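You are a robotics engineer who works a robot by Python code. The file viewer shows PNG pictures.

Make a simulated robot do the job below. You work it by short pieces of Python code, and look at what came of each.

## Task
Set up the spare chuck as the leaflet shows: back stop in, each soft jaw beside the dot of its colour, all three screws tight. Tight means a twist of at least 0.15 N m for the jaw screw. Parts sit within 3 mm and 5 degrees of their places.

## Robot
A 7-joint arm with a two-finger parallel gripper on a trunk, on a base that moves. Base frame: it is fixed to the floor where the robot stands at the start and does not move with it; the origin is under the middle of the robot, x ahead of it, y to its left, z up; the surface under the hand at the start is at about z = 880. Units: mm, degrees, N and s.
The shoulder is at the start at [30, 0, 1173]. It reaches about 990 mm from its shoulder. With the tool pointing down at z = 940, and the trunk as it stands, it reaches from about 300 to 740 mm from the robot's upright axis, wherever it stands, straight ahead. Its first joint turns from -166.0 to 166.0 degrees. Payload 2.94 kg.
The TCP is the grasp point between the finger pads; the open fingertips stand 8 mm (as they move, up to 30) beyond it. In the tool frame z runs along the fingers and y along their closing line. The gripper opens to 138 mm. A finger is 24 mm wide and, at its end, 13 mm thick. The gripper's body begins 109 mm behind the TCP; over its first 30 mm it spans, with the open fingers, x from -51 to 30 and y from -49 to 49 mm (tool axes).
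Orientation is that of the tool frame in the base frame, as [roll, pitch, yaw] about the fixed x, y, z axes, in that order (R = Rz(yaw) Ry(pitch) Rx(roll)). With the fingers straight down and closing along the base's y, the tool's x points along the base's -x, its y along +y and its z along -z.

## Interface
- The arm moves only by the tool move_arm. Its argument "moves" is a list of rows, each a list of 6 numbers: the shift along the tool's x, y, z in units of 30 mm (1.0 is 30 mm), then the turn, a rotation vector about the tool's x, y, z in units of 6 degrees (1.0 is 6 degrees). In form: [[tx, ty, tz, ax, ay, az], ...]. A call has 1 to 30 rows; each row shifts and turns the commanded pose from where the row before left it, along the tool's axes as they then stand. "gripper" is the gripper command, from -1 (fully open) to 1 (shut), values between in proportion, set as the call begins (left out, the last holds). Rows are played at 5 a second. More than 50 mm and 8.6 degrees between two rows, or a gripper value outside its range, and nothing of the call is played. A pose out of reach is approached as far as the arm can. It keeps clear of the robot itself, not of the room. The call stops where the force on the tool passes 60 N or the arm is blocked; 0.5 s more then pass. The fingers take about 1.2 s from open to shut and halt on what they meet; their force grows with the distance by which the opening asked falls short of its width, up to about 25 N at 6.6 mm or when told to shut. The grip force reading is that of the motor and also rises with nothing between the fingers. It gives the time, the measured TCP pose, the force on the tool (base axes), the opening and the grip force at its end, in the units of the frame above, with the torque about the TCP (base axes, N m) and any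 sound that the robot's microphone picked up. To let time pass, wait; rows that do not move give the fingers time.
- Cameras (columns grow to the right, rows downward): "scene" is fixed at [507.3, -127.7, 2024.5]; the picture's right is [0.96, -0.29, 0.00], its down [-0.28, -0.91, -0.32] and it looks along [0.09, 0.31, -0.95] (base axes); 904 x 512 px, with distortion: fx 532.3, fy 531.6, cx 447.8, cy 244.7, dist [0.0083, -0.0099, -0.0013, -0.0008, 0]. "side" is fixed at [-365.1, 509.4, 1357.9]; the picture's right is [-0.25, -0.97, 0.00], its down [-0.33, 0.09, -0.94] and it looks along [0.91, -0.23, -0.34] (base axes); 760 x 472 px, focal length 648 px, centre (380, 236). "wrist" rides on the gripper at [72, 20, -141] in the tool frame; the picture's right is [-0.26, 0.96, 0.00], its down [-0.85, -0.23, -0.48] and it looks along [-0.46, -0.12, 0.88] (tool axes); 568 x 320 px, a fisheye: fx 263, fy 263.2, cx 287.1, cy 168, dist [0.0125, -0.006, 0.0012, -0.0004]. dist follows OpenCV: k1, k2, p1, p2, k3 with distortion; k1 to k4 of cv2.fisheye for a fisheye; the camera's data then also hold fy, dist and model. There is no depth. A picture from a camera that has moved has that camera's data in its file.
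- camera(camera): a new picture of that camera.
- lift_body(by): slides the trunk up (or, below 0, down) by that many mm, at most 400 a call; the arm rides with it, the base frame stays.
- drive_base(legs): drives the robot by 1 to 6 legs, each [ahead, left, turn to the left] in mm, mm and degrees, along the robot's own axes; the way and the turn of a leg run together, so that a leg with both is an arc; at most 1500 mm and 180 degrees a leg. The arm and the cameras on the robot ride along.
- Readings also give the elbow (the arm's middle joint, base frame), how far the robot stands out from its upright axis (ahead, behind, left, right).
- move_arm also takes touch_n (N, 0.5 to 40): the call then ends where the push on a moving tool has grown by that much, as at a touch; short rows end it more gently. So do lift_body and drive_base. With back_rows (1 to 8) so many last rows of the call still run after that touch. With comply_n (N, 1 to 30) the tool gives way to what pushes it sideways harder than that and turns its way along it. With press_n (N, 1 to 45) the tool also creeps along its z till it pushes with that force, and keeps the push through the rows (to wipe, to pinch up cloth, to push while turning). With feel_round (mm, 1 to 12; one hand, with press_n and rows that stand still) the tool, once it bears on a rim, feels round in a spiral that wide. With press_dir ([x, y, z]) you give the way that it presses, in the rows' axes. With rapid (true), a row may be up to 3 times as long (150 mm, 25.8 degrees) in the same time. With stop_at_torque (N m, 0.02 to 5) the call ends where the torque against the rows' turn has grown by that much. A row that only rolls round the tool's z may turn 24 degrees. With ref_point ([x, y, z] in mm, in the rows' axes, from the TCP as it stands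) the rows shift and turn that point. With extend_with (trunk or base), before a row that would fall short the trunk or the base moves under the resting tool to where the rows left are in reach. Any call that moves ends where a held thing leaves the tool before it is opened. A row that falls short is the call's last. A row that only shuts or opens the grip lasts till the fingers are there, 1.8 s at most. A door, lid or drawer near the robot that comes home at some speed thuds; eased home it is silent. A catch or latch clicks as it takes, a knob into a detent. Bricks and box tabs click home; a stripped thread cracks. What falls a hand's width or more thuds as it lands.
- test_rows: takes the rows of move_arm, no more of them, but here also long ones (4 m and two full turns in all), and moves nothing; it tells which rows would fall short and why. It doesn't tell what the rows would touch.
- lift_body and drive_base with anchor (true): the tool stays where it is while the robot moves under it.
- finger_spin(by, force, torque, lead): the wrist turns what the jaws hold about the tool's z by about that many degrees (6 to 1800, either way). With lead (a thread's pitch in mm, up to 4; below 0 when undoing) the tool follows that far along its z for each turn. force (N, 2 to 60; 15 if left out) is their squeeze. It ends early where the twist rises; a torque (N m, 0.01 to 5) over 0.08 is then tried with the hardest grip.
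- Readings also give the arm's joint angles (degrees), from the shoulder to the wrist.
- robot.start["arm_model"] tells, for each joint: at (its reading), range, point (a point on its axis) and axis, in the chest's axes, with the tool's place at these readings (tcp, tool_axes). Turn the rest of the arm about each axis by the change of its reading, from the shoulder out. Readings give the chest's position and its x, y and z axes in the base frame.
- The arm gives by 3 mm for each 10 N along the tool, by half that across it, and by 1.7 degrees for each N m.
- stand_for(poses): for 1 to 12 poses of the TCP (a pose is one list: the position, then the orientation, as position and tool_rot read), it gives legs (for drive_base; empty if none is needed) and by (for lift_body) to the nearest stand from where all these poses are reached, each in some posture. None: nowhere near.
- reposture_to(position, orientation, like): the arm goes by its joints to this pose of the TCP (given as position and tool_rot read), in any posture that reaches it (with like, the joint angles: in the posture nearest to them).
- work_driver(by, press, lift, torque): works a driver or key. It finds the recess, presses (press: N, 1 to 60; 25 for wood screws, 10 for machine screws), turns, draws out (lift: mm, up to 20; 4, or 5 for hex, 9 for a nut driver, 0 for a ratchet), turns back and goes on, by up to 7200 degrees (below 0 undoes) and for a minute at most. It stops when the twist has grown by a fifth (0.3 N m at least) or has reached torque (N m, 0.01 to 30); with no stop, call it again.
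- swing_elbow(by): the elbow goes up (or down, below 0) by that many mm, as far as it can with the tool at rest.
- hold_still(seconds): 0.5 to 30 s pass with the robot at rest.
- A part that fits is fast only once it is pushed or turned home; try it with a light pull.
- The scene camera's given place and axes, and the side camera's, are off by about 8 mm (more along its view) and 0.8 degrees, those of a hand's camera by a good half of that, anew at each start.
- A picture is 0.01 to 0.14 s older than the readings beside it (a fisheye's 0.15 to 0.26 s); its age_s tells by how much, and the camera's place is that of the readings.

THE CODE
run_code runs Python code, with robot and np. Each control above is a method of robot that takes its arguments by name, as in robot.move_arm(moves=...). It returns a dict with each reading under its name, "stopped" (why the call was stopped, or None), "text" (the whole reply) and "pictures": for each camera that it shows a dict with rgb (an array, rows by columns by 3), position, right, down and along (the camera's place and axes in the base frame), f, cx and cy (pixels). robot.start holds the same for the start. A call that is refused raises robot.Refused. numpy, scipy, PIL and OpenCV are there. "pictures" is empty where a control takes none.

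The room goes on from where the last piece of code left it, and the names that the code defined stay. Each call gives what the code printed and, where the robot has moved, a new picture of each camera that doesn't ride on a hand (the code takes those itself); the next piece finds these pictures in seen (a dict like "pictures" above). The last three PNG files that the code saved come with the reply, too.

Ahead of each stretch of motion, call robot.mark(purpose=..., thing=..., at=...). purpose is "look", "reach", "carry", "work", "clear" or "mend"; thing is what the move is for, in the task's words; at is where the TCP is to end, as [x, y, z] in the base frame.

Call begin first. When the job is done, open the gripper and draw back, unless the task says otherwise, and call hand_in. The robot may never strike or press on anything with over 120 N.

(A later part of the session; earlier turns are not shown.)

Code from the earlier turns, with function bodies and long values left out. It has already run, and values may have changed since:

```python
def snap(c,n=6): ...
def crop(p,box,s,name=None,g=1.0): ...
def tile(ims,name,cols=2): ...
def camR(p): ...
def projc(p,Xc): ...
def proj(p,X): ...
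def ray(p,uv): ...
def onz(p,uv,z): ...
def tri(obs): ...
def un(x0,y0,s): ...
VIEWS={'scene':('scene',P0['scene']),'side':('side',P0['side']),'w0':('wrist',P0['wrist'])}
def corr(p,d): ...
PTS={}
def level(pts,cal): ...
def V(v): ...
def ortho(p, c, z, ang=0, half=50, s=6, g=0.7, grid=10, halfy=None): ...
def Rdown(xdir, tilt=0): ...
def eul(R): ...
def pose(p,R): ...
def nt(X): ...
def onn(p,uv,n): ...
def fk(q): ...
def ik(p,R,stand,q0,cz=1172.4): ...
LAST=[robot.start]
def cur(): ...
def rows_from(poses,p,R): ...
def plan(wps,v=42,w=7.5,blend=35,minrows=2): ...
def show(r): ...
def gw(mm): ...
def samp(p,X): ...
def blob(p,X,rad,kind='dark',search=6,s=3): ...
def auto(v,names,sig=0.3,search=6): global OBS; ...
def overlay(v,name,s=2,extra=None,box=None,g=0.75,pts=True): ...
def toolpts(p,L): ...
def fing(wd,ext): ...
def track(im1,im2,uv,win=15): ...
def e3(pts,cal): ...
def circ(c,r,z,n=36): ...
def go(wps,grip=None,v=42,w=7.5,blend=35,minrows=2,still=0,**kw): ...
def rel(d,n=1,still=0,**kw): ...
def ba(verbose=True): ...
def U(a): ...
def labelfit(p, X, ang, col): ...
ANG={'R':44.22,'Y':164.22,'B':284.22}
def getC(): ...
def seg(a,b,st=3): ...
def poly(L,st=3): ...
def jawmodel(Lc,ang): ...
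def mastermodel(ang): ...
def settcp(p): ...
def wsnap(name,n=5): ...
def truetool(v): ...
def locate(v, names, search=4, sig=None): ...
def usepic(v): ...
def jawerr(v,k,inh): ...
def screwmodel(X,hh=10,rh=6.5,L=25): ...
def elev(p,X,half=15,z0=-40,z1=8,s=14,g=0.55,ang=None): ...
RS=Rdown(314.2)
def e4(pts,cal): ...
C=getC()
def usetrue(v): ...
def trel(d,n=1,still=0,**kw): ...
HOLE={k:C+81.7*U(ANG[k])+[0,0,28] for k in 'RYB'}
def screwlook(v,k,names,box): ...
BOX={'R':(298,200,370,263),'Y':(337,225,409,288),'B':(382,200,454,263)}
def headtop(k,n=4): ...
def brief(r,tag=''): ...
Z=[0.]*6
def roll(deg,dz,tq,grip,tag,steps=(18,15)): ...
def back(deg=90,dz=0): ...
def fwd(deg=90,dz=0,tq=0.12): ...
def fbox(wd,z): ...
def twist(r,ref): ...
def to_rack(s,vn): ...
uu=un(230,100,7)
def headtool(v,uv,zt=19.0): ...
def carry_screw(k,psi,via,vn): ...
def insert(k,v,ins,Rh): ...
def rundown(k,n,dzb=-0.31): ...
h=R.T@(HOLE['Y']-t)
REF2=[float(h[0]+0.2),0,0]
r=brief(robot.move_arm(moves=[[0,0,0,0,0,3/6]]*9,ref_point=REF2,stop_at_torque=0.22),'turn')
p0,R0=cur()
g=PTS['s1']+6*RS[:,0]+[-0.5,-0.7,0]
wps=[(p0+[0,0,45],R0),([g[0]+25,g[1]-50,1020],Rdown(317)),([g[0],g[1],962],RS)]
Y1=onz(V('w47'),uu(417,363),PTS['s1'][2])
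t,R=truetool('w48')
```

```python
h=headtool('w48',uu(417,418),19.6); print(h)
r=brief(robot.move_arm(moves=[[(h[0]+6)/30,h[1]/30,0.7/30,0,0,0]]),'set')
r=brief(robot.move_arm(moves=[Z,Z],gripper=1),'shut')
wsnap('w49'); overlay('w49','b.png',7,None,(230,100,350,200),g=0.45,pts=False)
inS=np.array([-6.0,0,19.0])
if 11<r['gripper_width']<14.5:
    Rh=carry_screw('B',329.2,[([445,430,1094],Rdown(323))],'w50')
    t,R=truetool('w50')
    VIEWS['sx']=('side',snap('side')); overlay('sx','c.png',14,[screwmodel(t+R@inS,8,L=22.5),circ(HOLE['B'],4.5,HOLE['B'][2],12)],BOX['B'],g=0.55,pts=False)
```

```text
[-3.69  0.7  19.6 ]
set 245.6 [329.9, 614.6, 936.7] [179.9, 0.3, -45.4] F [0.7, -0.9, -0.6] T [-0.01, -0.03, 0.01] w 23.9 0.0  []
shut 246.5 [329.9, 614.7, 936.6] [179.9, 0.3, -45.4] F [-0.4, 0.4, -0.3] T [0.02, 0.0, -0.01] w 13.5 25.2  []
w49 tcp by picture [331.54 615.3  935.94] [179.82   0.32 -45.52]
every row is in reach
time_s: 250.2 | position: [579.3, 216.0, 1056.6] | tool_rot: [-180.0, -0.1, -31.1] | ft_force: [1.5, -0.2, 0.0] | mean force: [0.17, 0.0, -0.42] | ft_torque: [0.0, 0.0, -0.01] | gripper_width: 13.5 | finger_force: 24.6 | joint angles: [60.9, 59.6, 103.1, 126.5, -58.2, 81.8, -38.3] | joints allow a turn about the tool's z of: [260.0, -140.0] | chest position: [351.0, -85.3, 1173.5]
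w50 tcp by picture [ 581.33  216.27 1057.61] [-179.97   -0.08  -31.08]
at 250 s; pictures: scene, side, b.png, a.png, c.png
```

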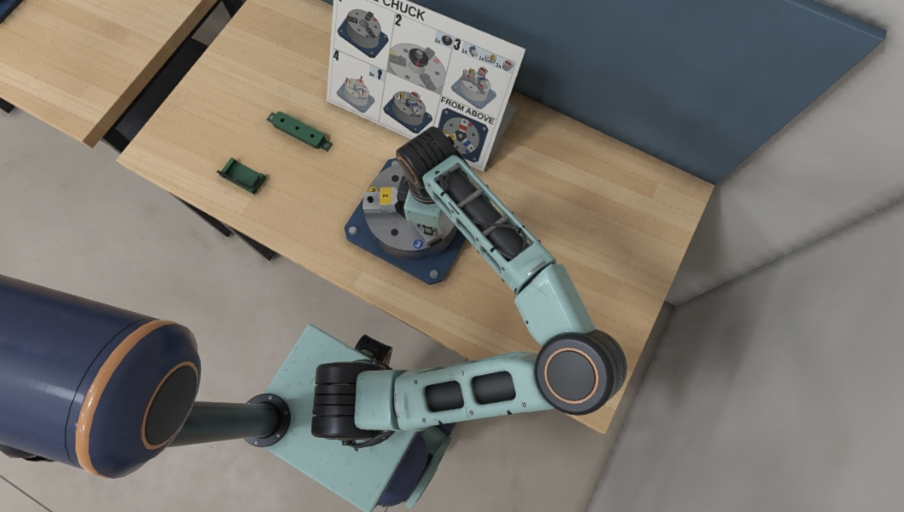

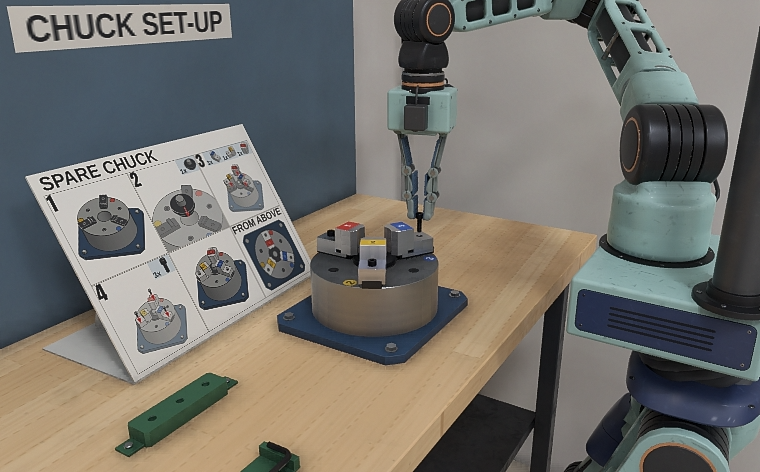

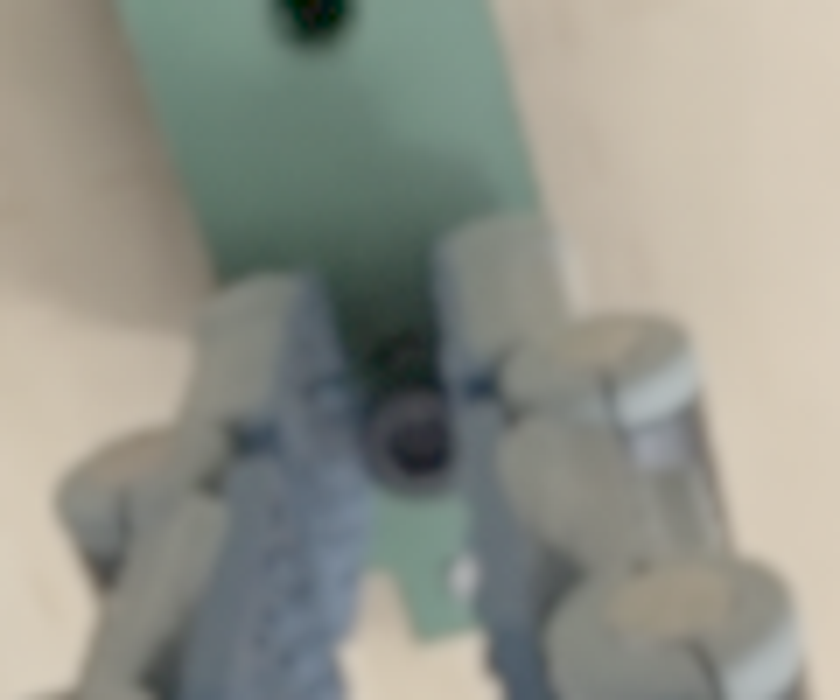

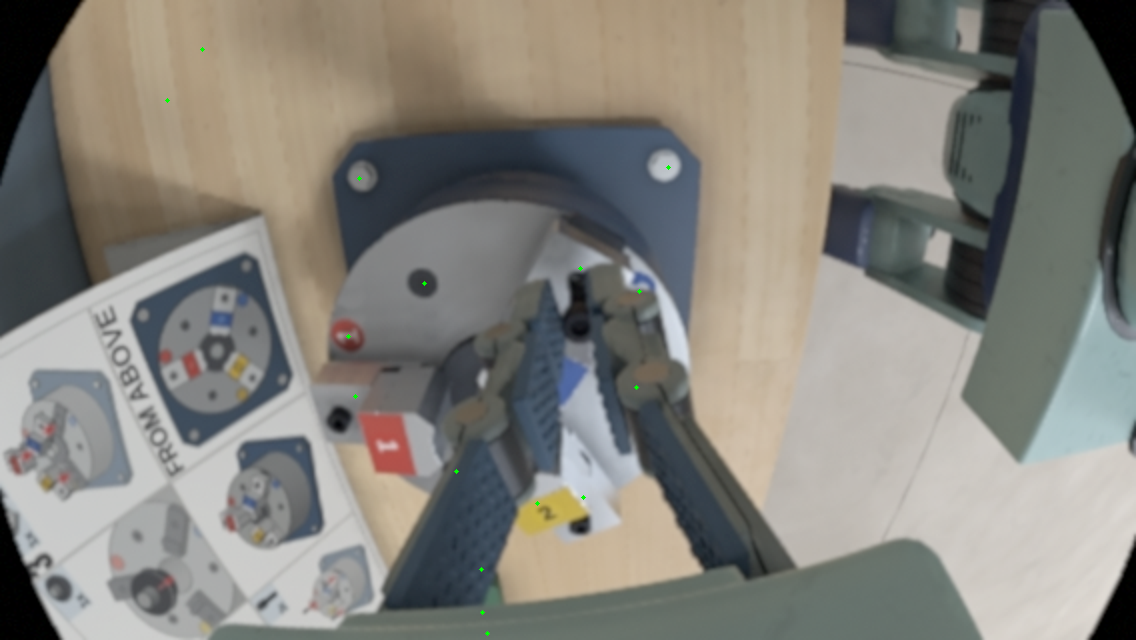

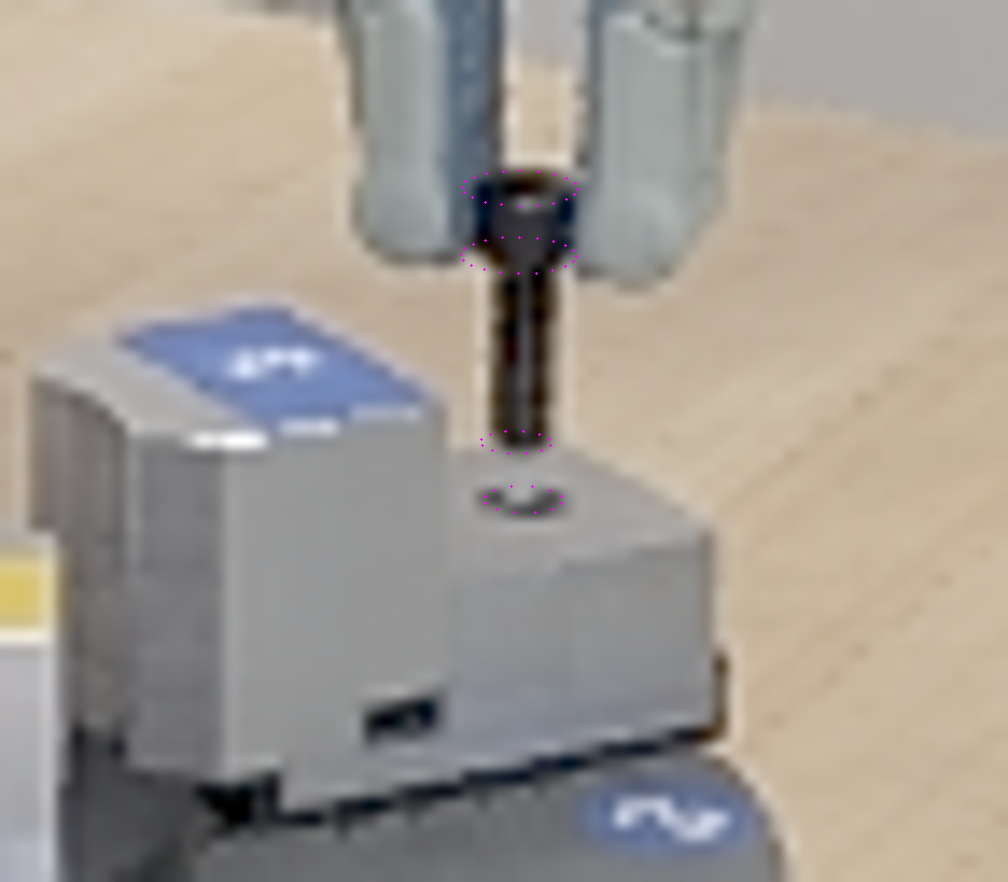

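```python
h=headtool('w49',uu(419,440),18.8); print(h)
inS3=np.array([h[0],0.0,18.8])
locate('w50',['g3','dotR']); t,R=truetool('w50'); tip=t+R@(inS3+[0,0,30.5]); d=R.T@(HOLE['B']-tip); print(d)
overlay('w50','a.png',12,[screwmodel(t+R@inS3,8,L=22.5),circ(HOLE['B'],4.5,HOLE['B'][2],24)],(250,105,330,175),g=0.6,pts=False)
if np.hypot(*d[:2])<2.5:
    insert('B','w50',inS3,Rh)
    screwlook('w51','B',['g3','dotR'],BOX['B'])
```

```text
[-5.73  0.35 18.8 ]
locate w50 px [ 0.1 -0.1 -0.1  0.1] shift [-0.41 -0.26  0.08]
[0.9  0.33 7.49]
time_s: 252.8 | position: [581.8, 214.2, 1032.1] | tool_rot: [-180.0, -0.1, -31.1] | ft_force: [0.2, 0.2, -0.2] | ft_torque: [-0.02, -0.04, 0.01] | gripper_width: 13.5 | finger_force: 25.4 | joint angles: [60.2, 60.5, 99.3, 128.3, -61.2, 78.9, -37.4] | joints allow a turn about the tool's z of: [260.0, -140.0] | chest position: [350.9, -85.3, 1173.5] | stopped in row 10: the force on the tool changed by as much as was asked; the commanded pose now lies on the row's line, as far along as the tool got
w51 tcp by picture [ 582.23  215.92 1032.23] [-179.94   -0.07  -31.16]
locate w51 px [ 0.  -0.1  0.   0. ] shift [ 0.13 -0.74 -0.4 ]
tcp [ 582.36  215.18 1031.83] hole in tool [-6.48  0.36 30.93]
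at 253 s; pictures: scene, side, a.png, b.png
```

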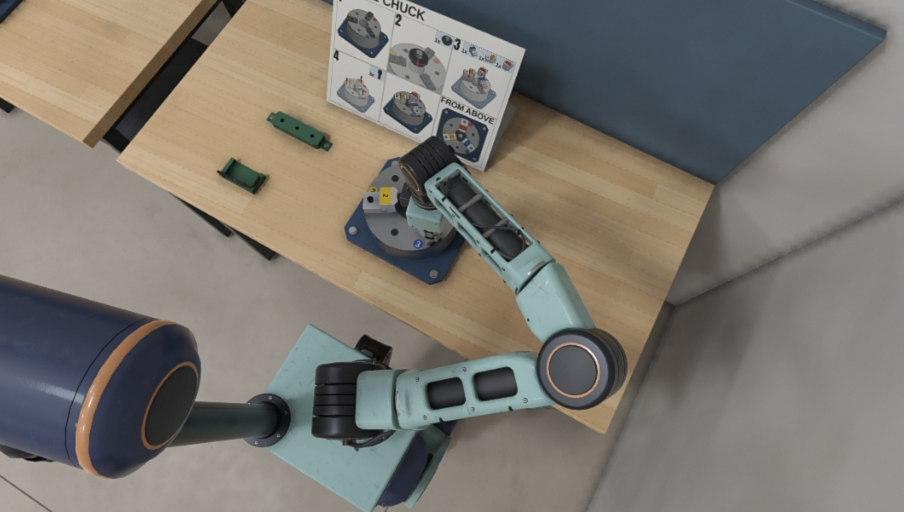

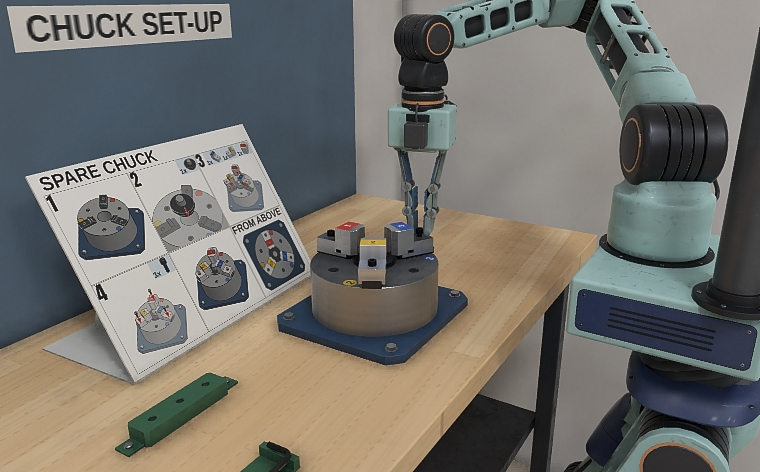

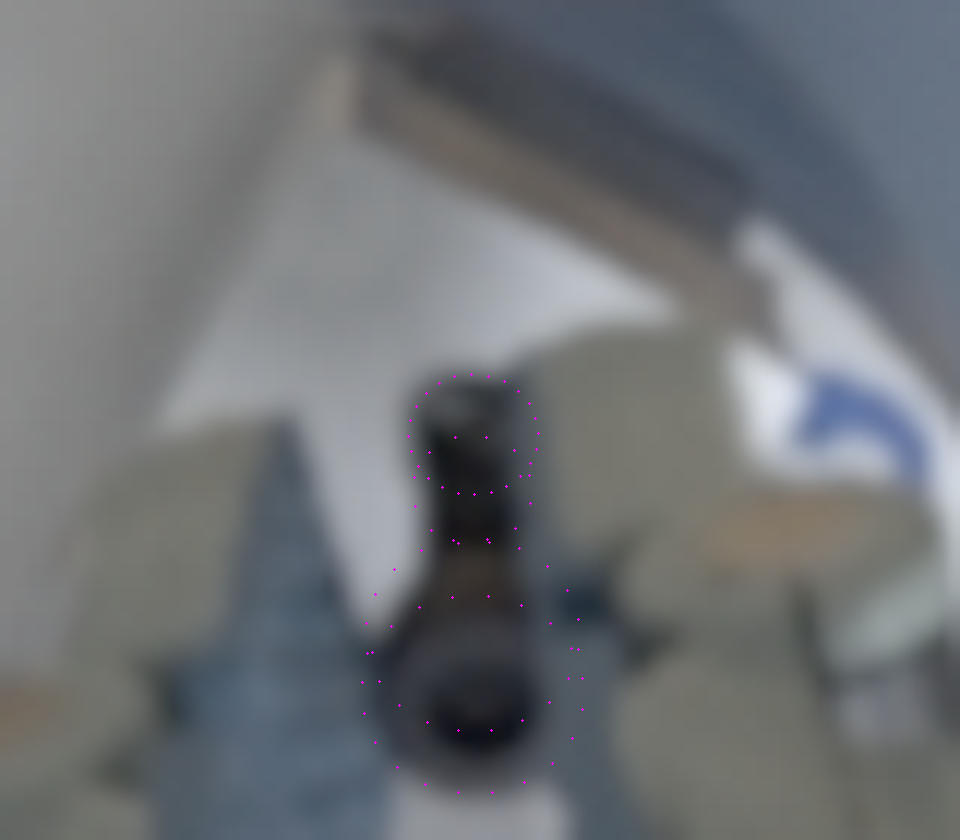

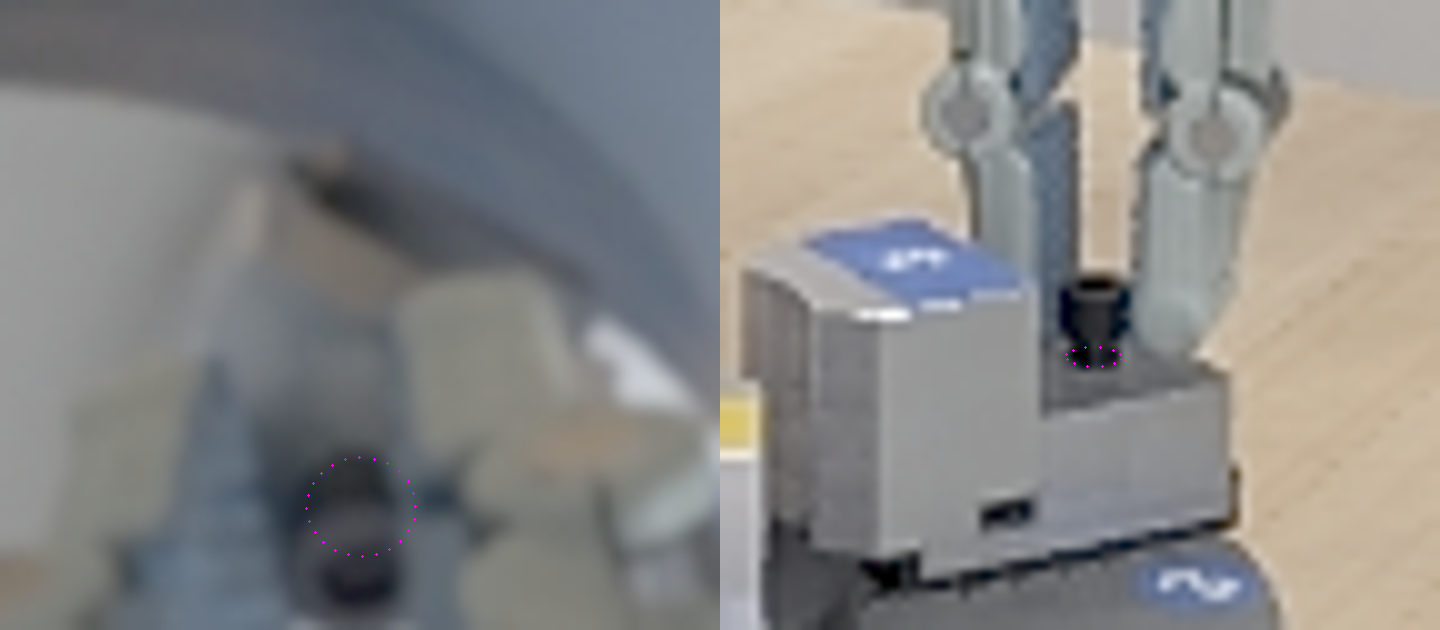

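```python
robot.mark(purpose='work',thing='jaw screw',at=[578,212,1030])
REF=[-6.0,0,0]; print('top',headtop('B'))
def zest():
    p=snap('wrist',1); settcp(p); return (p['tcp'][2]+LAST[0]['position'][2]+0.5)/2
r=brief(robot.move_arm(moves=[[-0.3/30,0.2/30,1.0/30,0,0,0]]+[[0,0,0,0,0,15/6]]*6,ref_point=REF,stop_at_torque=0.15),'start')
zs=[zest()]
if not r['stopped']:
    for i in range(14):
        push=0.55 if i<2 else 0.3
        r=back(dz=float(np.clip(-push+0.5*(np.mean(zs[-2:])-1030.8),-1,0.2))); top=headtop('B'); zs.append(zest()); print('top',top,'z %.1f'%zs[-1])
        if r['stopped'] or np.linalg.norm(r['ft_force'])>5 or top<9.6: break
        r=fwd(dz=push); zs.append(zest())
        if r['stopped'] or np.linalg.norm(r['ft_force'])>12 or r['gripper_width']<12.7: break
VIEWS['sx']=('side',snap('side')); overlay('sx','b.png',12,[circ(HOLE['B'],4.5,HOLE['B'][2],12)],BOX['B'],g=0.55,pts=False)
```

```text
top 14.2
start 254.5 [573.6, 212.6, 1031.2] [180.0, 0.5, -121.0] F [2.4, 1.9, 3.9] T [0.04, -0.06, -0.02] w 13.5 24.9  []
back18 256.8 [579.7, 214.3, 1032.3] [-180.0, -0.1, -30.4] F [-0.2, 0.5, -0.3] T [0.02, 0.0, -0.03] w 18.1 0.1  []
top 13.7 z 1032.1
turn18 258.6 [572.9, 211.8, 1029.9] [179.6, 0.3, -121.2] F [1.9, 2.4, 0.9] T [0.05, -0.1, 0.02] w 13.3 25.6  []
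back18 260.5 [581.1, 214.1, 1030.9] [180.0, 0.2, -30.7] F [-0.7, -0.5, 0.5] T [0.03, -0.01, -0.02] w 18.8 0.0  []
top 13.2 z 1031.2
turn18 262.6 [573.9, 212.7, 1029.9] [-180.0, 0.3, -121.1] F [3.1, 0.8, -0.7] T [0.07, -0.11, -0.02] w 13.0 25.5  []
back18 264.5 [580.5, 214.6, 1030.1] [179.9, 0.0, -30.6] F [0.0, -1.2, 0.9] T [0.0, -0.05, 0.02] w 18.1 0.0  []
top 12.9 z 1030.5
turn18 266.4 [573.5, 213.1, 1030.2] [180.0, 0.4, -120.8] F [4.6, 3.0, -0.7] T [0.03, -0.2, -0.03] w 13.2 24.7  []
back18 268.8 [580.5, 214.1, 1030.9] [179.9, 0.1, -30.7] F [0.5, -0.5, -0.3] T [-0.02, -0.01, -0.01] w 18.7 0.0  []
top 12.7 z 1031.4
turn18 270.7 [574.0, 213.4, 1030.1] [180.0, 0.3, -120.8] F [4.9, 2.7, 3.1] T [0.11, -0.1, -0.02] w 13.1 25.2  []
back18 273.0 [579.4, 215.4, 1030.3] [-179.9, 0.5, -30.4] F [0.7, 0.1, 0.1] T [0.01, -0.01, 0.01] w 18.0 0.0  []
top 12.5 z 1031.0
turn18 275.3 [573.0, 212.5, 1029.8] [179.8, 0.7, -120.7] F [2.9, 3.7, 0.1] T [0.1, -0.12, 0.03] w 13.2 24.8  []
back18 277.6 [580.6, 213.9, 1030.5] [-180.0, 0.2, -30.5] F [0.3, 0.3, 0.3] T [0.01, 0.01, -0.03] w 18.9 0.0  []
top 12.1 z 1031.0
turn18 279.4 [572.7, 212.0, 1029.3] [180.0, 0.5, -121.0] F [3.9, 1.8, 2.1] T [0.01, -0.07, -0.01] w 13.0 24.7  []
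back18 281.8 [579.5, 214.1, 1031.3] [-179.9, 0.1, -30.4] F [-0.4, 0.9, 0.1] T [-0.06, -0.02, 0.03] w 18.3 0.0  []
top 11.8 z 1031.4
turn18 283.9 [573.7, 213.8, 1029.6] [180.0, 0.1, -120.8] F [3.4, 1.4, 0.9] T [0.05, -0.04, -0.03] w 13.2 25.2  []
back18 285.9 [579.8, 214.9, 1030.0] [-180.0, 0.0, -30.8] F [0.2, 0.6, -0.3] T [-0.01, -0.03, -0.01] w 18.9 0.1  []
top 11.3 z 1030.3
turn18 287.7 [573.6, 212.5, 1030.4] [-180.0, 0.3, -120.9] F [4.0, 3.8, 0.8] T [0.09, -0.1, 0.02] w 13.2 24.7  []
back18 290.0 [580.0, 214.2, 1030.8] [-179.8, 0.3, -30.7] F [-0.3, 0.3, -0.9] T [-0.02, -0.01, -0.02] w 18.4 0.0  []
top 11.1 z 1030.8
turn18 291.9 [573.1, 214.2, 1028.0] [180.0, 0.0, -121.0] F [2.1, 1.8, 0.9] T [0.09, -0.03, 0.01] w 13.0 24.8  []
back18 293.8 [580.1, 213.5, 1031.0] [-180.0, 0.1, -30.6] F [-1.0, 0.9, 0.7] T [-0.02, 0.0, 0.03] w 19.0 0.2  []
top 11.0 z 1031.7
turn18 295.6 [573.5, 214.1, 1030.1] [-180.0, 0.2, -120.9] F [3.5, 2.1, 0.4] T [0.08, -0.01, 0.0] w 13.2 24.2  []
back18 297.9 [580.6, 213.6, 1029.7] [-179.8, 0.3, -30.7] F [-0.4, 1.2, 0.2] T [-0.02, 0.0, -0.02] w 18.3 0.0  []
top 10.8 z 1030.1
turn18 299.8 [573.6, 213.8, 1029.7] [-179.9, 0.8, -120.7] F [1.6, 3.8, 1.9] T [0.14, -0.05, 0.02] w 13.0 25.4  []
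back18 302.2 [579.7, 213.2, 1031.6] [179.9, 0.2, -30.7] F [-0.7, 0.3, -0.4] T [0.02, -0.01, -0.03] w 18.9 0.0  []
top 10.4 z 1031.3
turn18 304.3 [573.2, 213.6, 1029.2] [179.9, 0.3, -120.4] F [3.2, 2.1, 0.5] T [0.11, -0.09, -0.01] w 13.2 24.6  []
back18 307.0 [581.3, 212.7, 1031.3] [-180.0, 0.1, -30.7] F [0.1, -0.3, -0.8] T [0.0, 0.01, -0.02] w 18.4 0.0  []
top 9.9 z 1031.7
turn18 308.8 [574.2, 213.2, 1031.7] [179.9, 0.3, -120.7] F [4.2, 3.3, 3.4] T [0.1, -0.12, 0.01] w 11.7 24.9  []
at 309 s; pictures: scene, side, b.png
```

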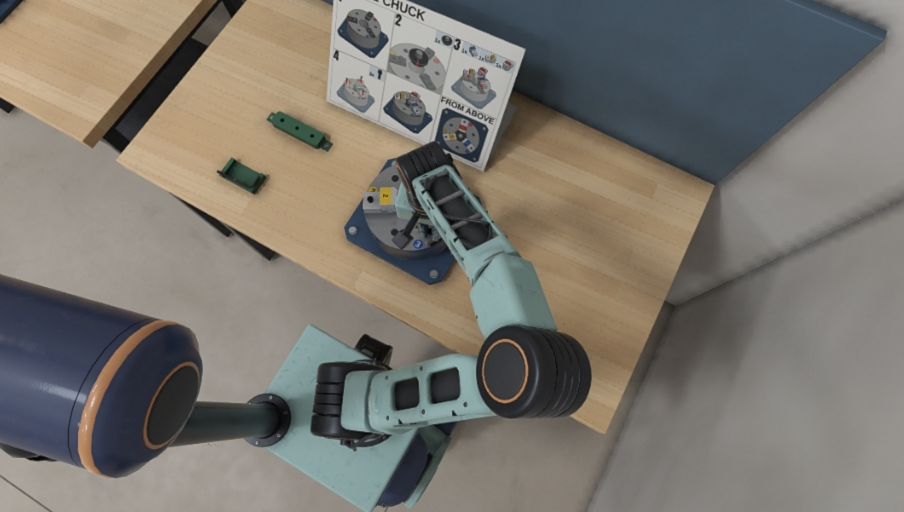

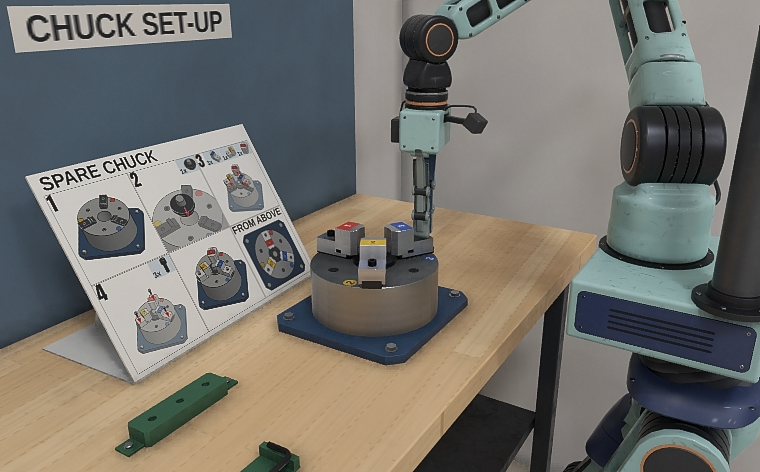

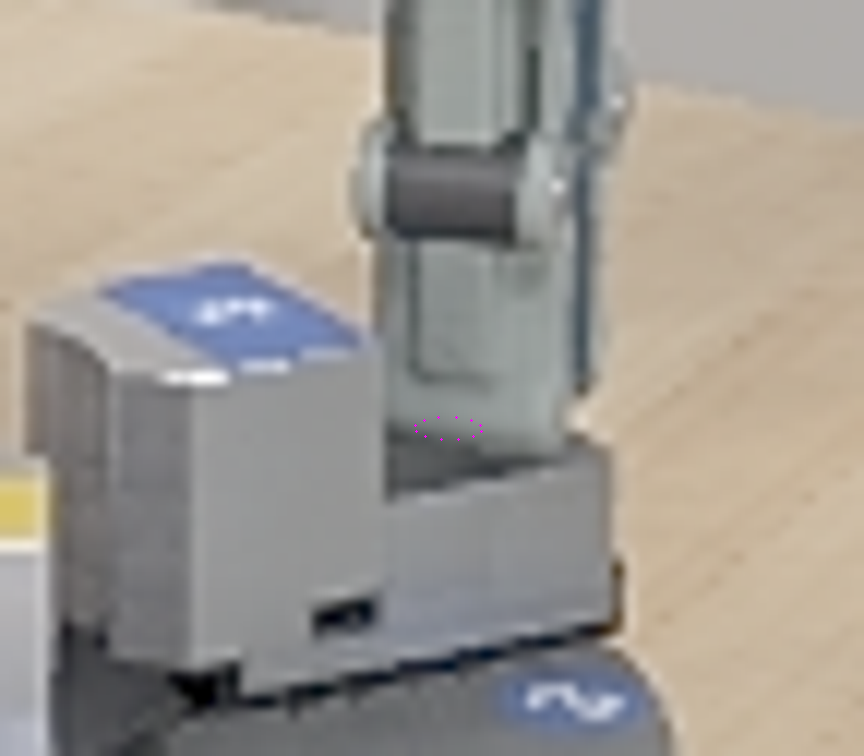

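```python
r=back(deg=68,dz=0.3); print('top',headtop('B'),zest())
r=brief(robot.move_arm(moves=[[-3.6/30,0,float(np.clip(zest()-1029.9,0,1.5))/30,0,0,0]]),'set')
r=brief(robot.move_arm(moves=[Z,Z],gripper=1),'shut')
wsnap('w52'); locate('w52',['g3']); t,R=truetool('w52'); h=R.T@(HOLE['B']-t); print('hole in tool',h)
REF2=[float(np.clip(h[0],-3,0)),0,0]
r=brief(robot.move_arm(moves=[[0,0,0,0,0,3/6]]*15,ref_point=REF2,stop_at_torque=0.22),'turn'); print(twist(r,REF2))
wsnap('w53'); locate('w53',['g3']); t,R=truetool('w53'); print(R.T@(HOLE['B']-t)); overlay('w53','a.png',5,None,(180,60,400,260),g=0.55,pts=False)
```

```text
back18 311.1 [577.9, 213.1, 1028.4] [-179.9, 0.2, -52.4] F [0.4, -0.5, -0.2] T [-0.01, 0.0, 0.01] w 18.9 0.1  []
top 9.9 1029.588501287344
set 311.6 [576.2, 216.3, 1029.2] [-179.9, 0.2, -52.5] F [0.1, 0.5, -0.1] T [0.01, 0.03, -0.02] w 18.9 0.1  []
shut 312.6 [577.8, 216.4, 1030.6] [-179.8, 0.1, -52.8] F [2.6, 1.7, 0.5] T [0.01, -0.02, -0.01] w 13.3 24.7  []
w52 tcp by picture [ 577.88  215.88 1029.5 ] [-179.82    0.03  -52.62]
locate w52 px [-0.1  0. ] shift [0.35 0.64 0.36]
hole in tool [-2.28  0.3  28.96]
turn 315.9 [575.8, 216.6, 1029.3] [179.9, 0.4, -97.7] F [4.2, 2.8, 1.8] T [0.06, -0.08, -0.02] w 11.1 24.8  []
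-0.011
w53 tcp by picture [ 577.22  215.23 1029.7 ] [179.93   0.33 -97.69]
locate w53 px [-0.2 -0.2] shift [  7.34 -12.91  -5.16]
[-14.58   9.93  23.72]
at 316 s; pictures: scene, side, a.png
```

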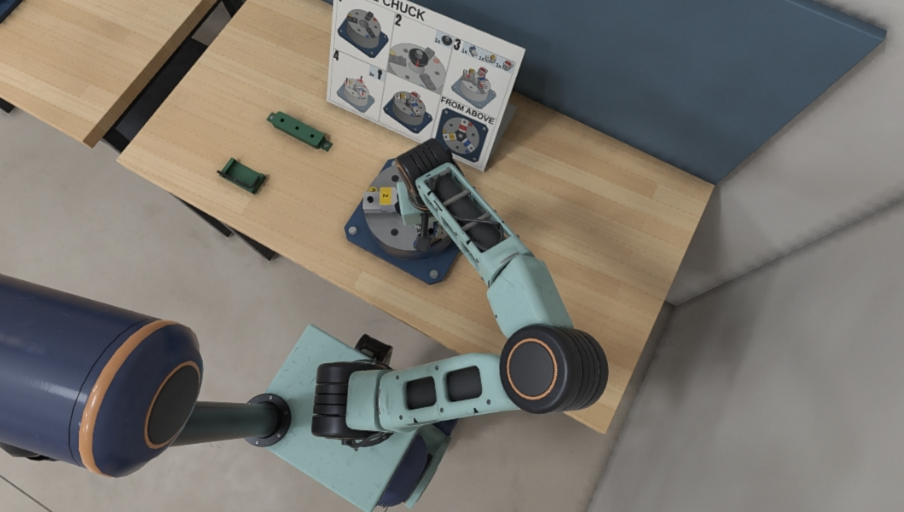

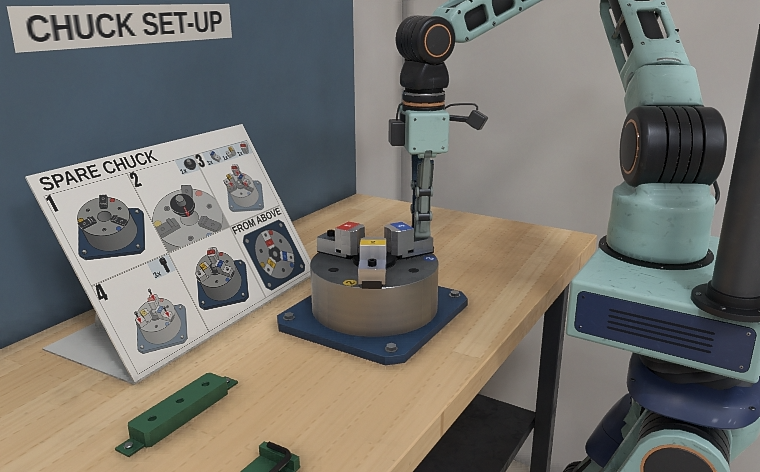

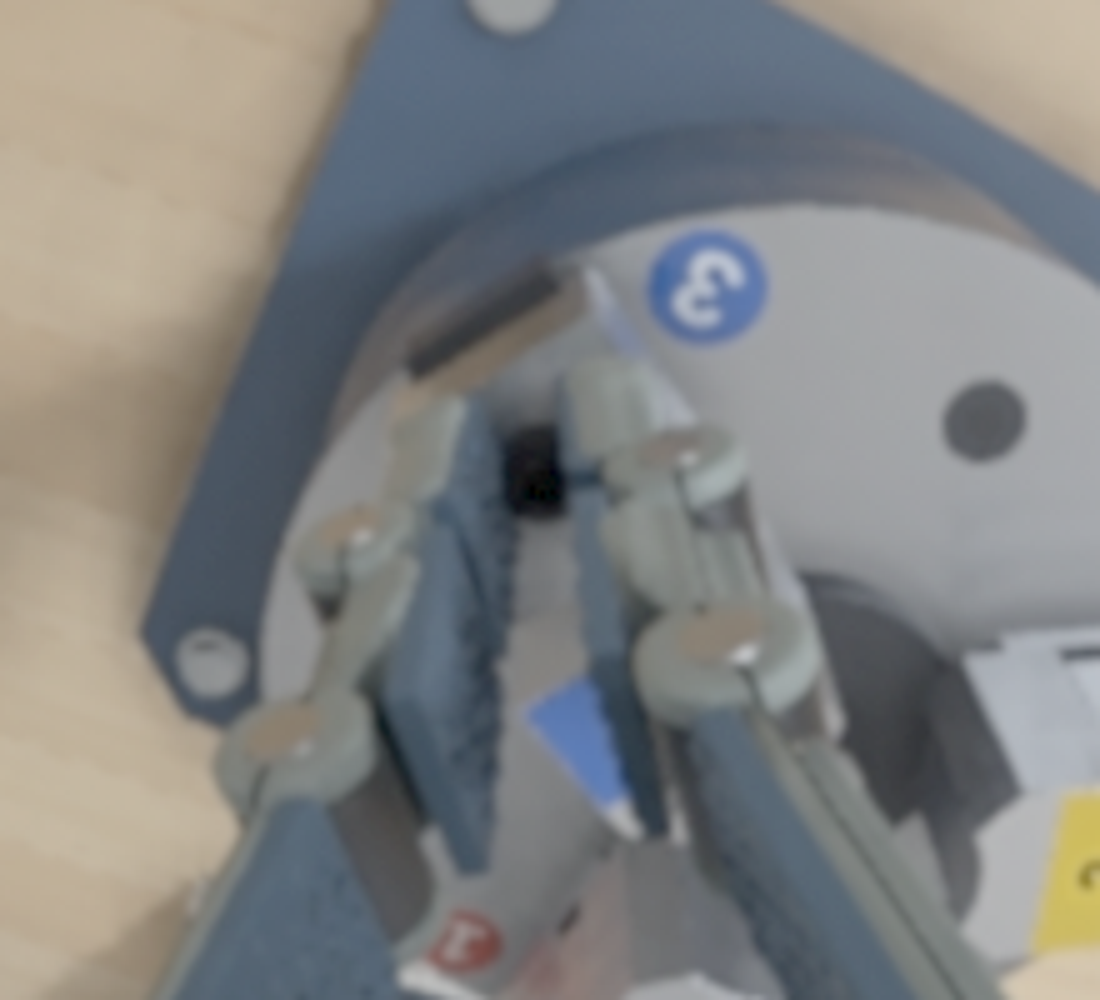

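```python
r=brief(robot.move_arm(moves=[Z,[3.2/30,-0.4/30,-0.3/30,0,0,0]]+[[0,0,0,0,0,-16.5/6]]*4,gripper=gw(18.6),ref_point=REF,stop_at_torque=0.2),'back'); print('top',headtop('B'),zest())
r=roll(88,0.0,0.22,1,'turn',steps=(7,)); print(twist(r,REF))
VIEWS['sx']=('side',snap('side')); overlay('sx','b.png',12,[circ(HOLE['B'],4.5,HOLE['B'][2],12)],BOX['B'],g=0.55,pts=False)
```

```text
back 318.2 [582.2, 214.5, 1029.8] [-180.0, 0.2, -31.4] F [0.3, 0.1, 0.6] T [0.03, 0.02, 0.01] w 18.8 0.0  []
top 9.5 1030.8121204295894
turn7 321.6 [572.9, 212.9, 1029.5] [179.9, 0.4, -119.9] F [0.6, 3.4, 1.7] T [0.04, -0.09, 0.03] w 12.0 25.6  []
0.023
at 322 s; pictures: scene, side, b.png
```

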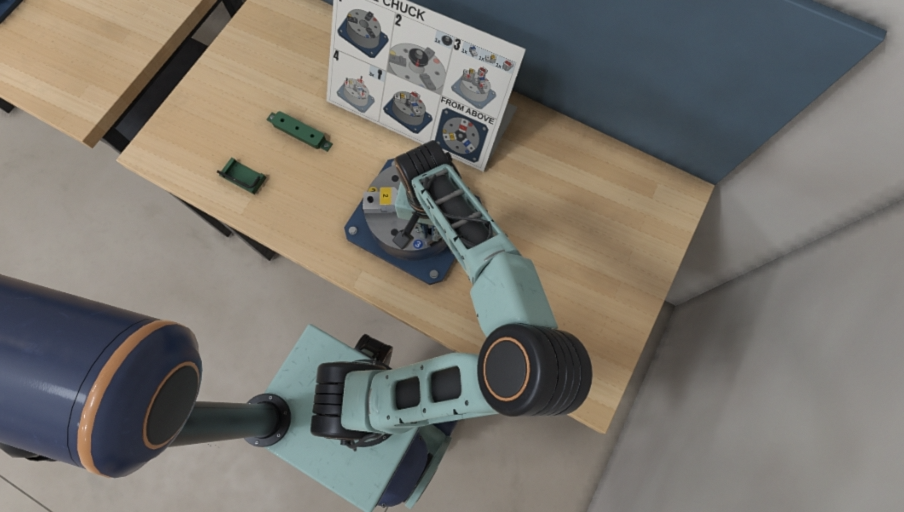

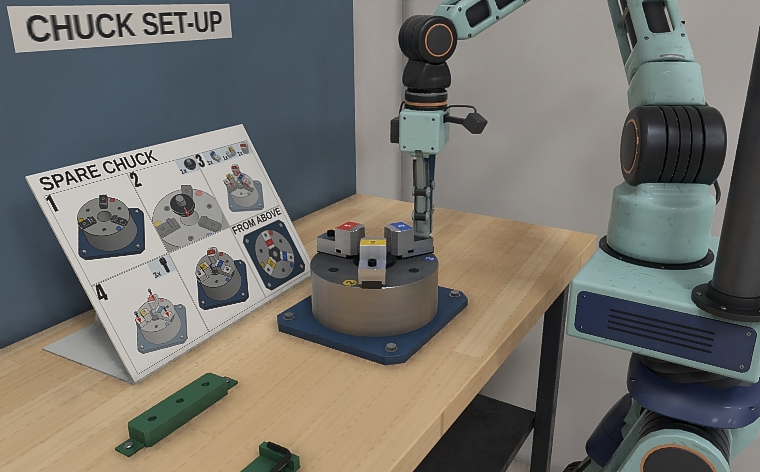

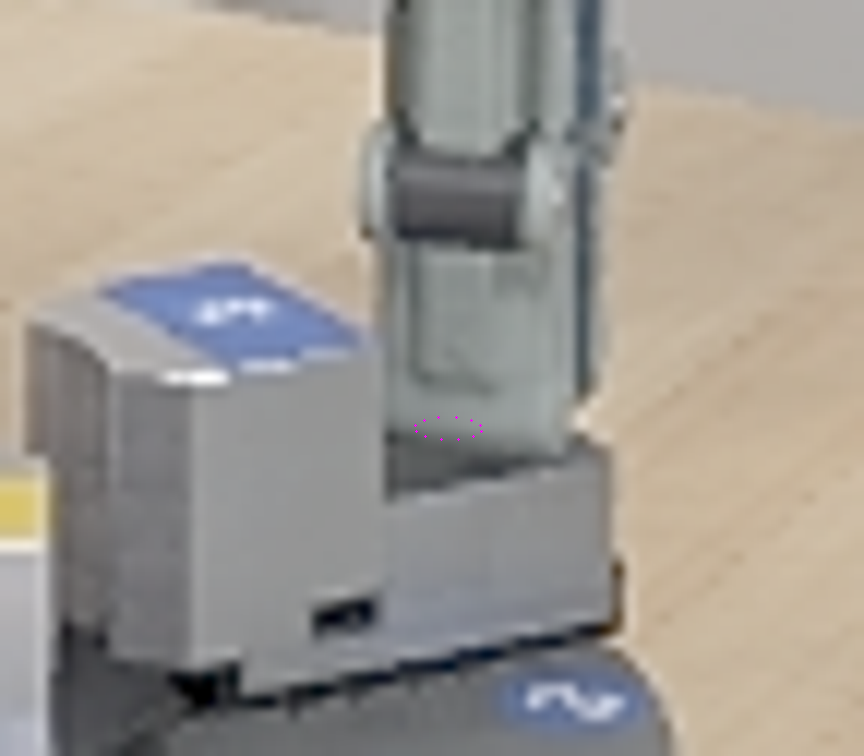

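```python
r=back(deg=88,dz=0.2); print('top',headtop('B',8),zest())
VIEWS['sx']=('side',snap('side')); elev(V('sx'),HOLE['B'],25,-10,25,14).save('b.png')
r=brief(robot.move_arm(moves=[Z],gripper=1),'shut')
for i in range(10):
    r=brief(robot.move_arm(moves=[[0,0,0,0,0,4.4/6]]*2,ref_point=REF,stop_at_torque=0.22),'step'); tw=twist(r,REF); print('   twist',tw)
    if r['stopped'] or tw>0.2: break
```

```text
back18 323.5 [580.6, 214.6, 1030.9] [-180.0, 0.3, -31.7] F [-0.3, 0.4, 0.4] T [-0.02, -0.02, 0.01] w 18.9 0.1  []
top 9.4 1030.622138746233
shut 324.0 [580.5, 214.4, 1028.8] [-179.8, 0.1, -31.7] F [-0.2, 1.0, 0.3] T [-0.01, -0.06, -0.02] w 13.2 24.6  []
step 324.8 [580.6, 214.4, 1030.3] [-179.8, 0.1, -40.7] F [2.5, 2.1, 0.4] T [0.0, 0.04, -0.04] w 13.2 24.7  []
   twist -0.021
step 325.4 [579.6, 213.4, 1030.4] [-179.9, 0.1, -49.2] F [1.8, 1.9, -0.2] T [0.08, -0.11, 0.01] w 13.2 25.2  []
   twist 0.026
step 326.2 [579.2, 212.8, 1028.8] [-179.8, 0.1, -58.2] F [3.6, 1.8, -0.3] T [0.02, 0.01, 0.01] w 13.2 25.2  []
   twist 0.034
step 326.9 [579.7, 212.8, 1028.5] [-179.8, 0.2, -67.1] F [1.0, 3.2, 0.6] T [0.03, -0.03, 0.01] w 13.2 24.8  []
   twist 0.023
step 327.6 [576.9, 212.5, 1030.8] [180.0, 0.2, -75.6] F [0.6, 2.5, 0.5] T [0.04, 0.0, -0.01] w 13.2 25.2  []
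   twist -0.003
step 328.5 [577.4, 212.6, 1029.9] [-179.9, 0.3, -84.9] F [1.3, 3.6, 0.1] T [0.04, -0.05, 0.05] w 13.2 24.9  []
   twist 0.06
step 329.4 [576.4, 211.6, 1028.7] [-179.9, 0.1, -93.6] F [0.0, 3.3, 0.4] T [0.04, -0.07, 0.04] w 13.2 24.8  []
   twist 0.039
step 330.3 [574.6, 212.9, 1029.8] [180.0, 0.1, -102.1] F [1.2, -1.4, 0.2] T [0.0, -0.09, -0.02] w 13.2 24.7  []
   twist -0.011
step 331.0 [573.9, 211.2, 1029.9] [-180.0, 0.3, -110.8] F [1.6, 1.1, -0.2] T [0.03, -0.06, -0.02] w 12.3 24.9  []
   twist -0.013
step 331.6 [573.4, 212.5, 1030.0] [179.8, 0.2, -119.8] F [2.3, -0.1, 1.0] T [0.03, -0.04, -0.05] w 11.5 24.9  []
   twist -0.038
at 332 s; pictures: scene, side, b.png
```

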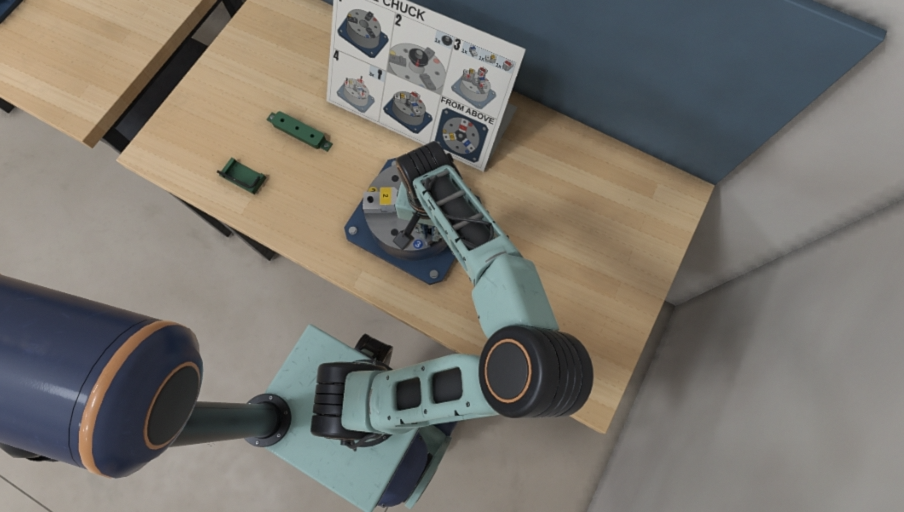

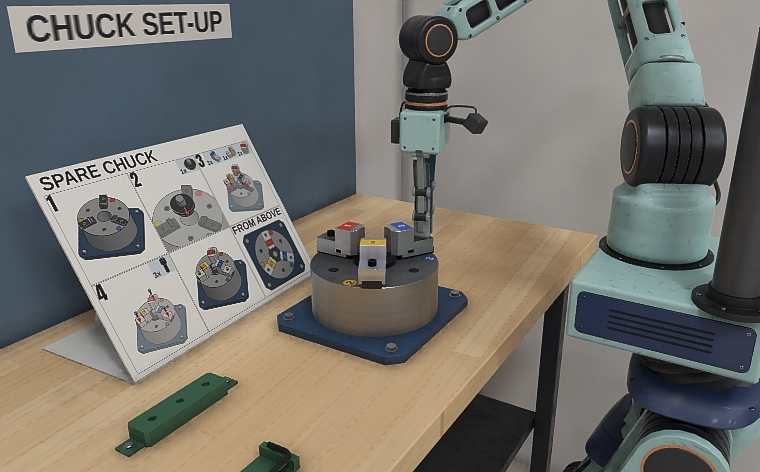

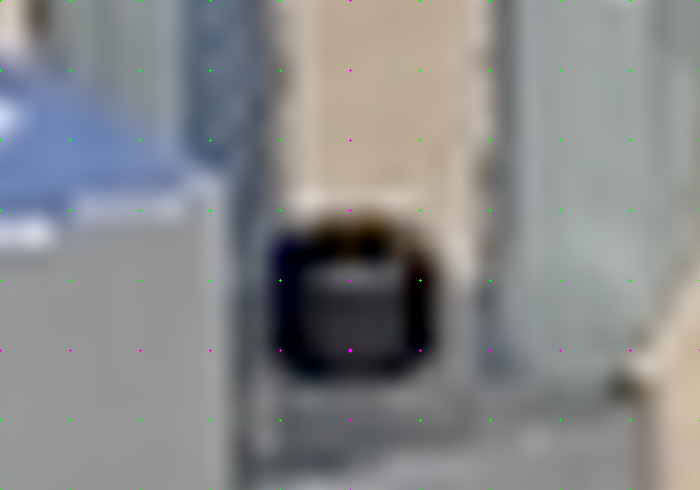

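```python
r=brief(robot.move_arm(moves=[[0,0,0,0,0,3/6]]*6,ref_point=REF,stop_at_torque=0.24),'turn'); print(twist(r,REF))
wsnap('w54'); locate('w54',['g2','dotB']); t,R=truetool('w54'); print(R.T@(HOLE['B']-t)); overlay('w54','a.png',5,None,(180,60,400,260),g=0.55,pts=False)
```

```text
turn 333.9 [572.9, 213.7, 1031.6] [-179.8, 0.1, -137.5] F [2.9, -0.7, 3.7] T [0.02, -0.12, 0.21] w 12.1 24.4  []
0.225
w54 tcp by picture [ 573.01  212.61 1030.16] [-179.89    0.1  -137.46]
locate w54 px [ 0.2 -0.5 -0.1  0.4] shift [-0.87  0.57  0.35]
[-6.71  0.68 29.62]
at 334 s; pictures: scene, side, a.png
```

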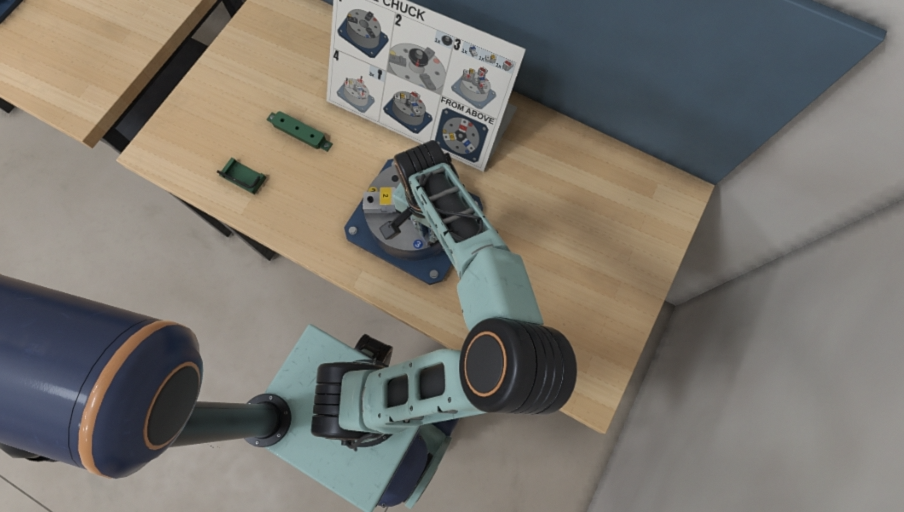

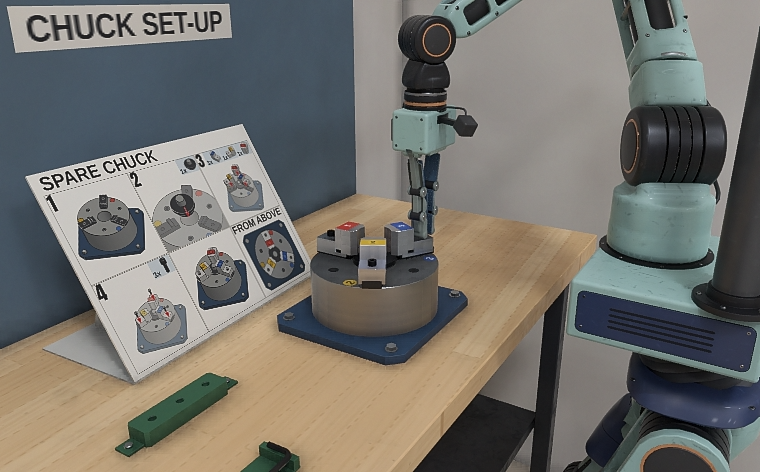

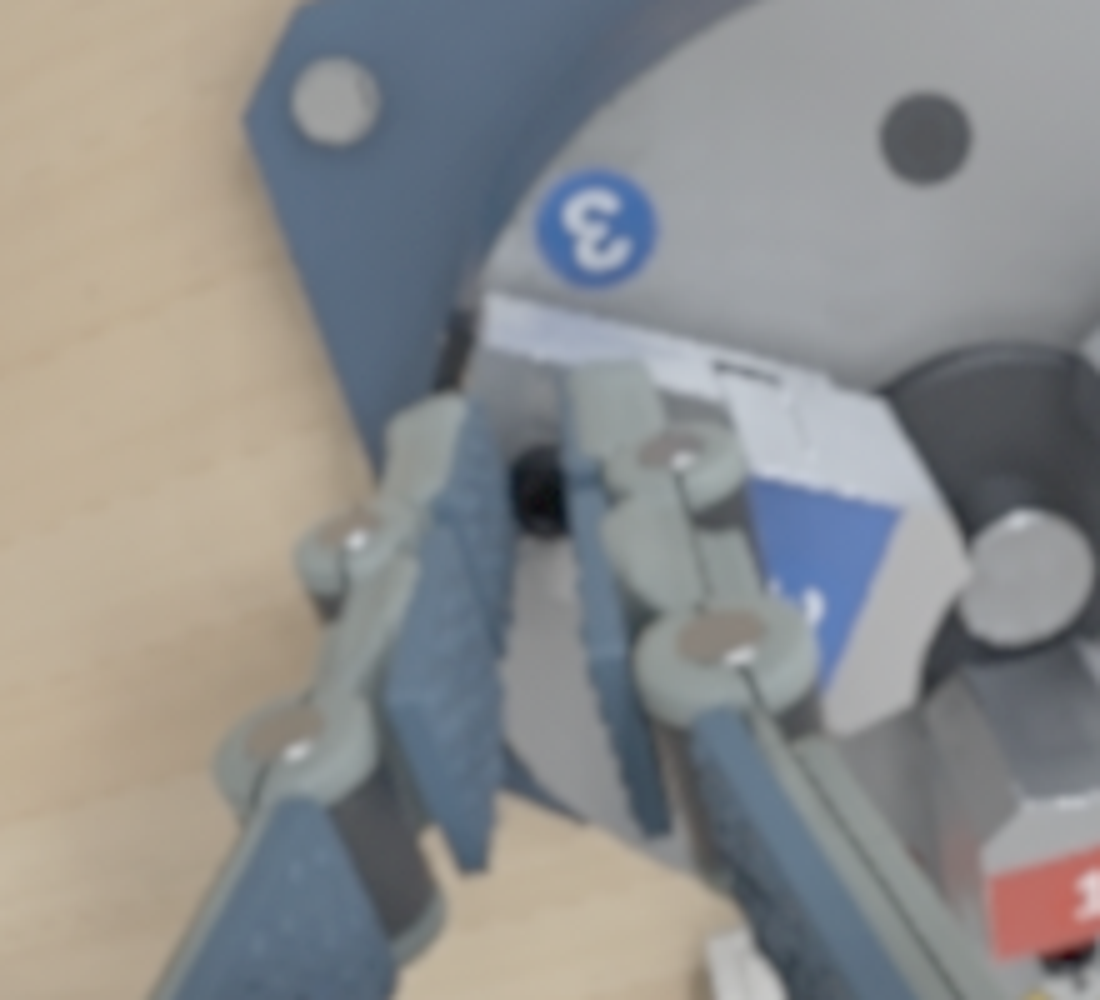

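```python
robot.mark(purpose='clear',thing='jaw screw',at=[630,120,1150])
r=brief(robot.move_arm(moves=[Z,[1.0/30,-0.3/30,8/30*-1,0,0,0],[2/30,-2/30,-18/30,0,0,0],[2/30,-3/30,-24/30,0,0,0]],gripper=gw(15.6)),'lift')
if not r['stopped']:
    go([([630,120,1150],Rdown(250))],grip=-1,still=2)
    wsnap('w55'); overlay('w55','a.png',2,pts=False)
    VIEWS['sceneF']=('scene',snap('scene',10)); VIEWS['sideF']=('side',snap('side',10))
    ortho(V('sceneF'),C,C[2]+50,0,115,4.5,0.7).save('b.png')
    overlay('sideF','c.png',10,[jawmodel(C+48.7*U(ANG[k])+[0,0,50],ANG[k]) for k in 'RYB'],(305,210,445,300),g=0.55,pts=False)
```

```text
lift 335.8 [570.5, 204.9, 1080.5] [179.7, 0.0, -138.0] F [1.0, 0.6, 0.0] T [-0.03, 0.03, -0.02] w 16.2 0.1  []
time_s: 337.4 | position: [630.3, 119.8, 1150.7] | tool_rot: [-179.8, -0.1, -109.8] | ft_force: [0.0, 0.5, 0.5] | mean force: [0.05, -0.15, 0.18] | ft_torque: [0.01, -0.02, 0.02] | gripper_width: 137.8 | finger_force: 0.0 | joint angles: [87.9, 50.6, 117.0, 122.0, -43.7, 87.9, 16.9] | joints allow a turn about the tool's z of: [200.0, -210.0] | chest position: [350.9, -84.5, 1171.6]
w55 tcp by picture [ 630.9   120.6  1151.68] [-179.72   -0.09 -109.85]
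at 337 s; pictures: scene, side, a.png, b.png, c.png
```

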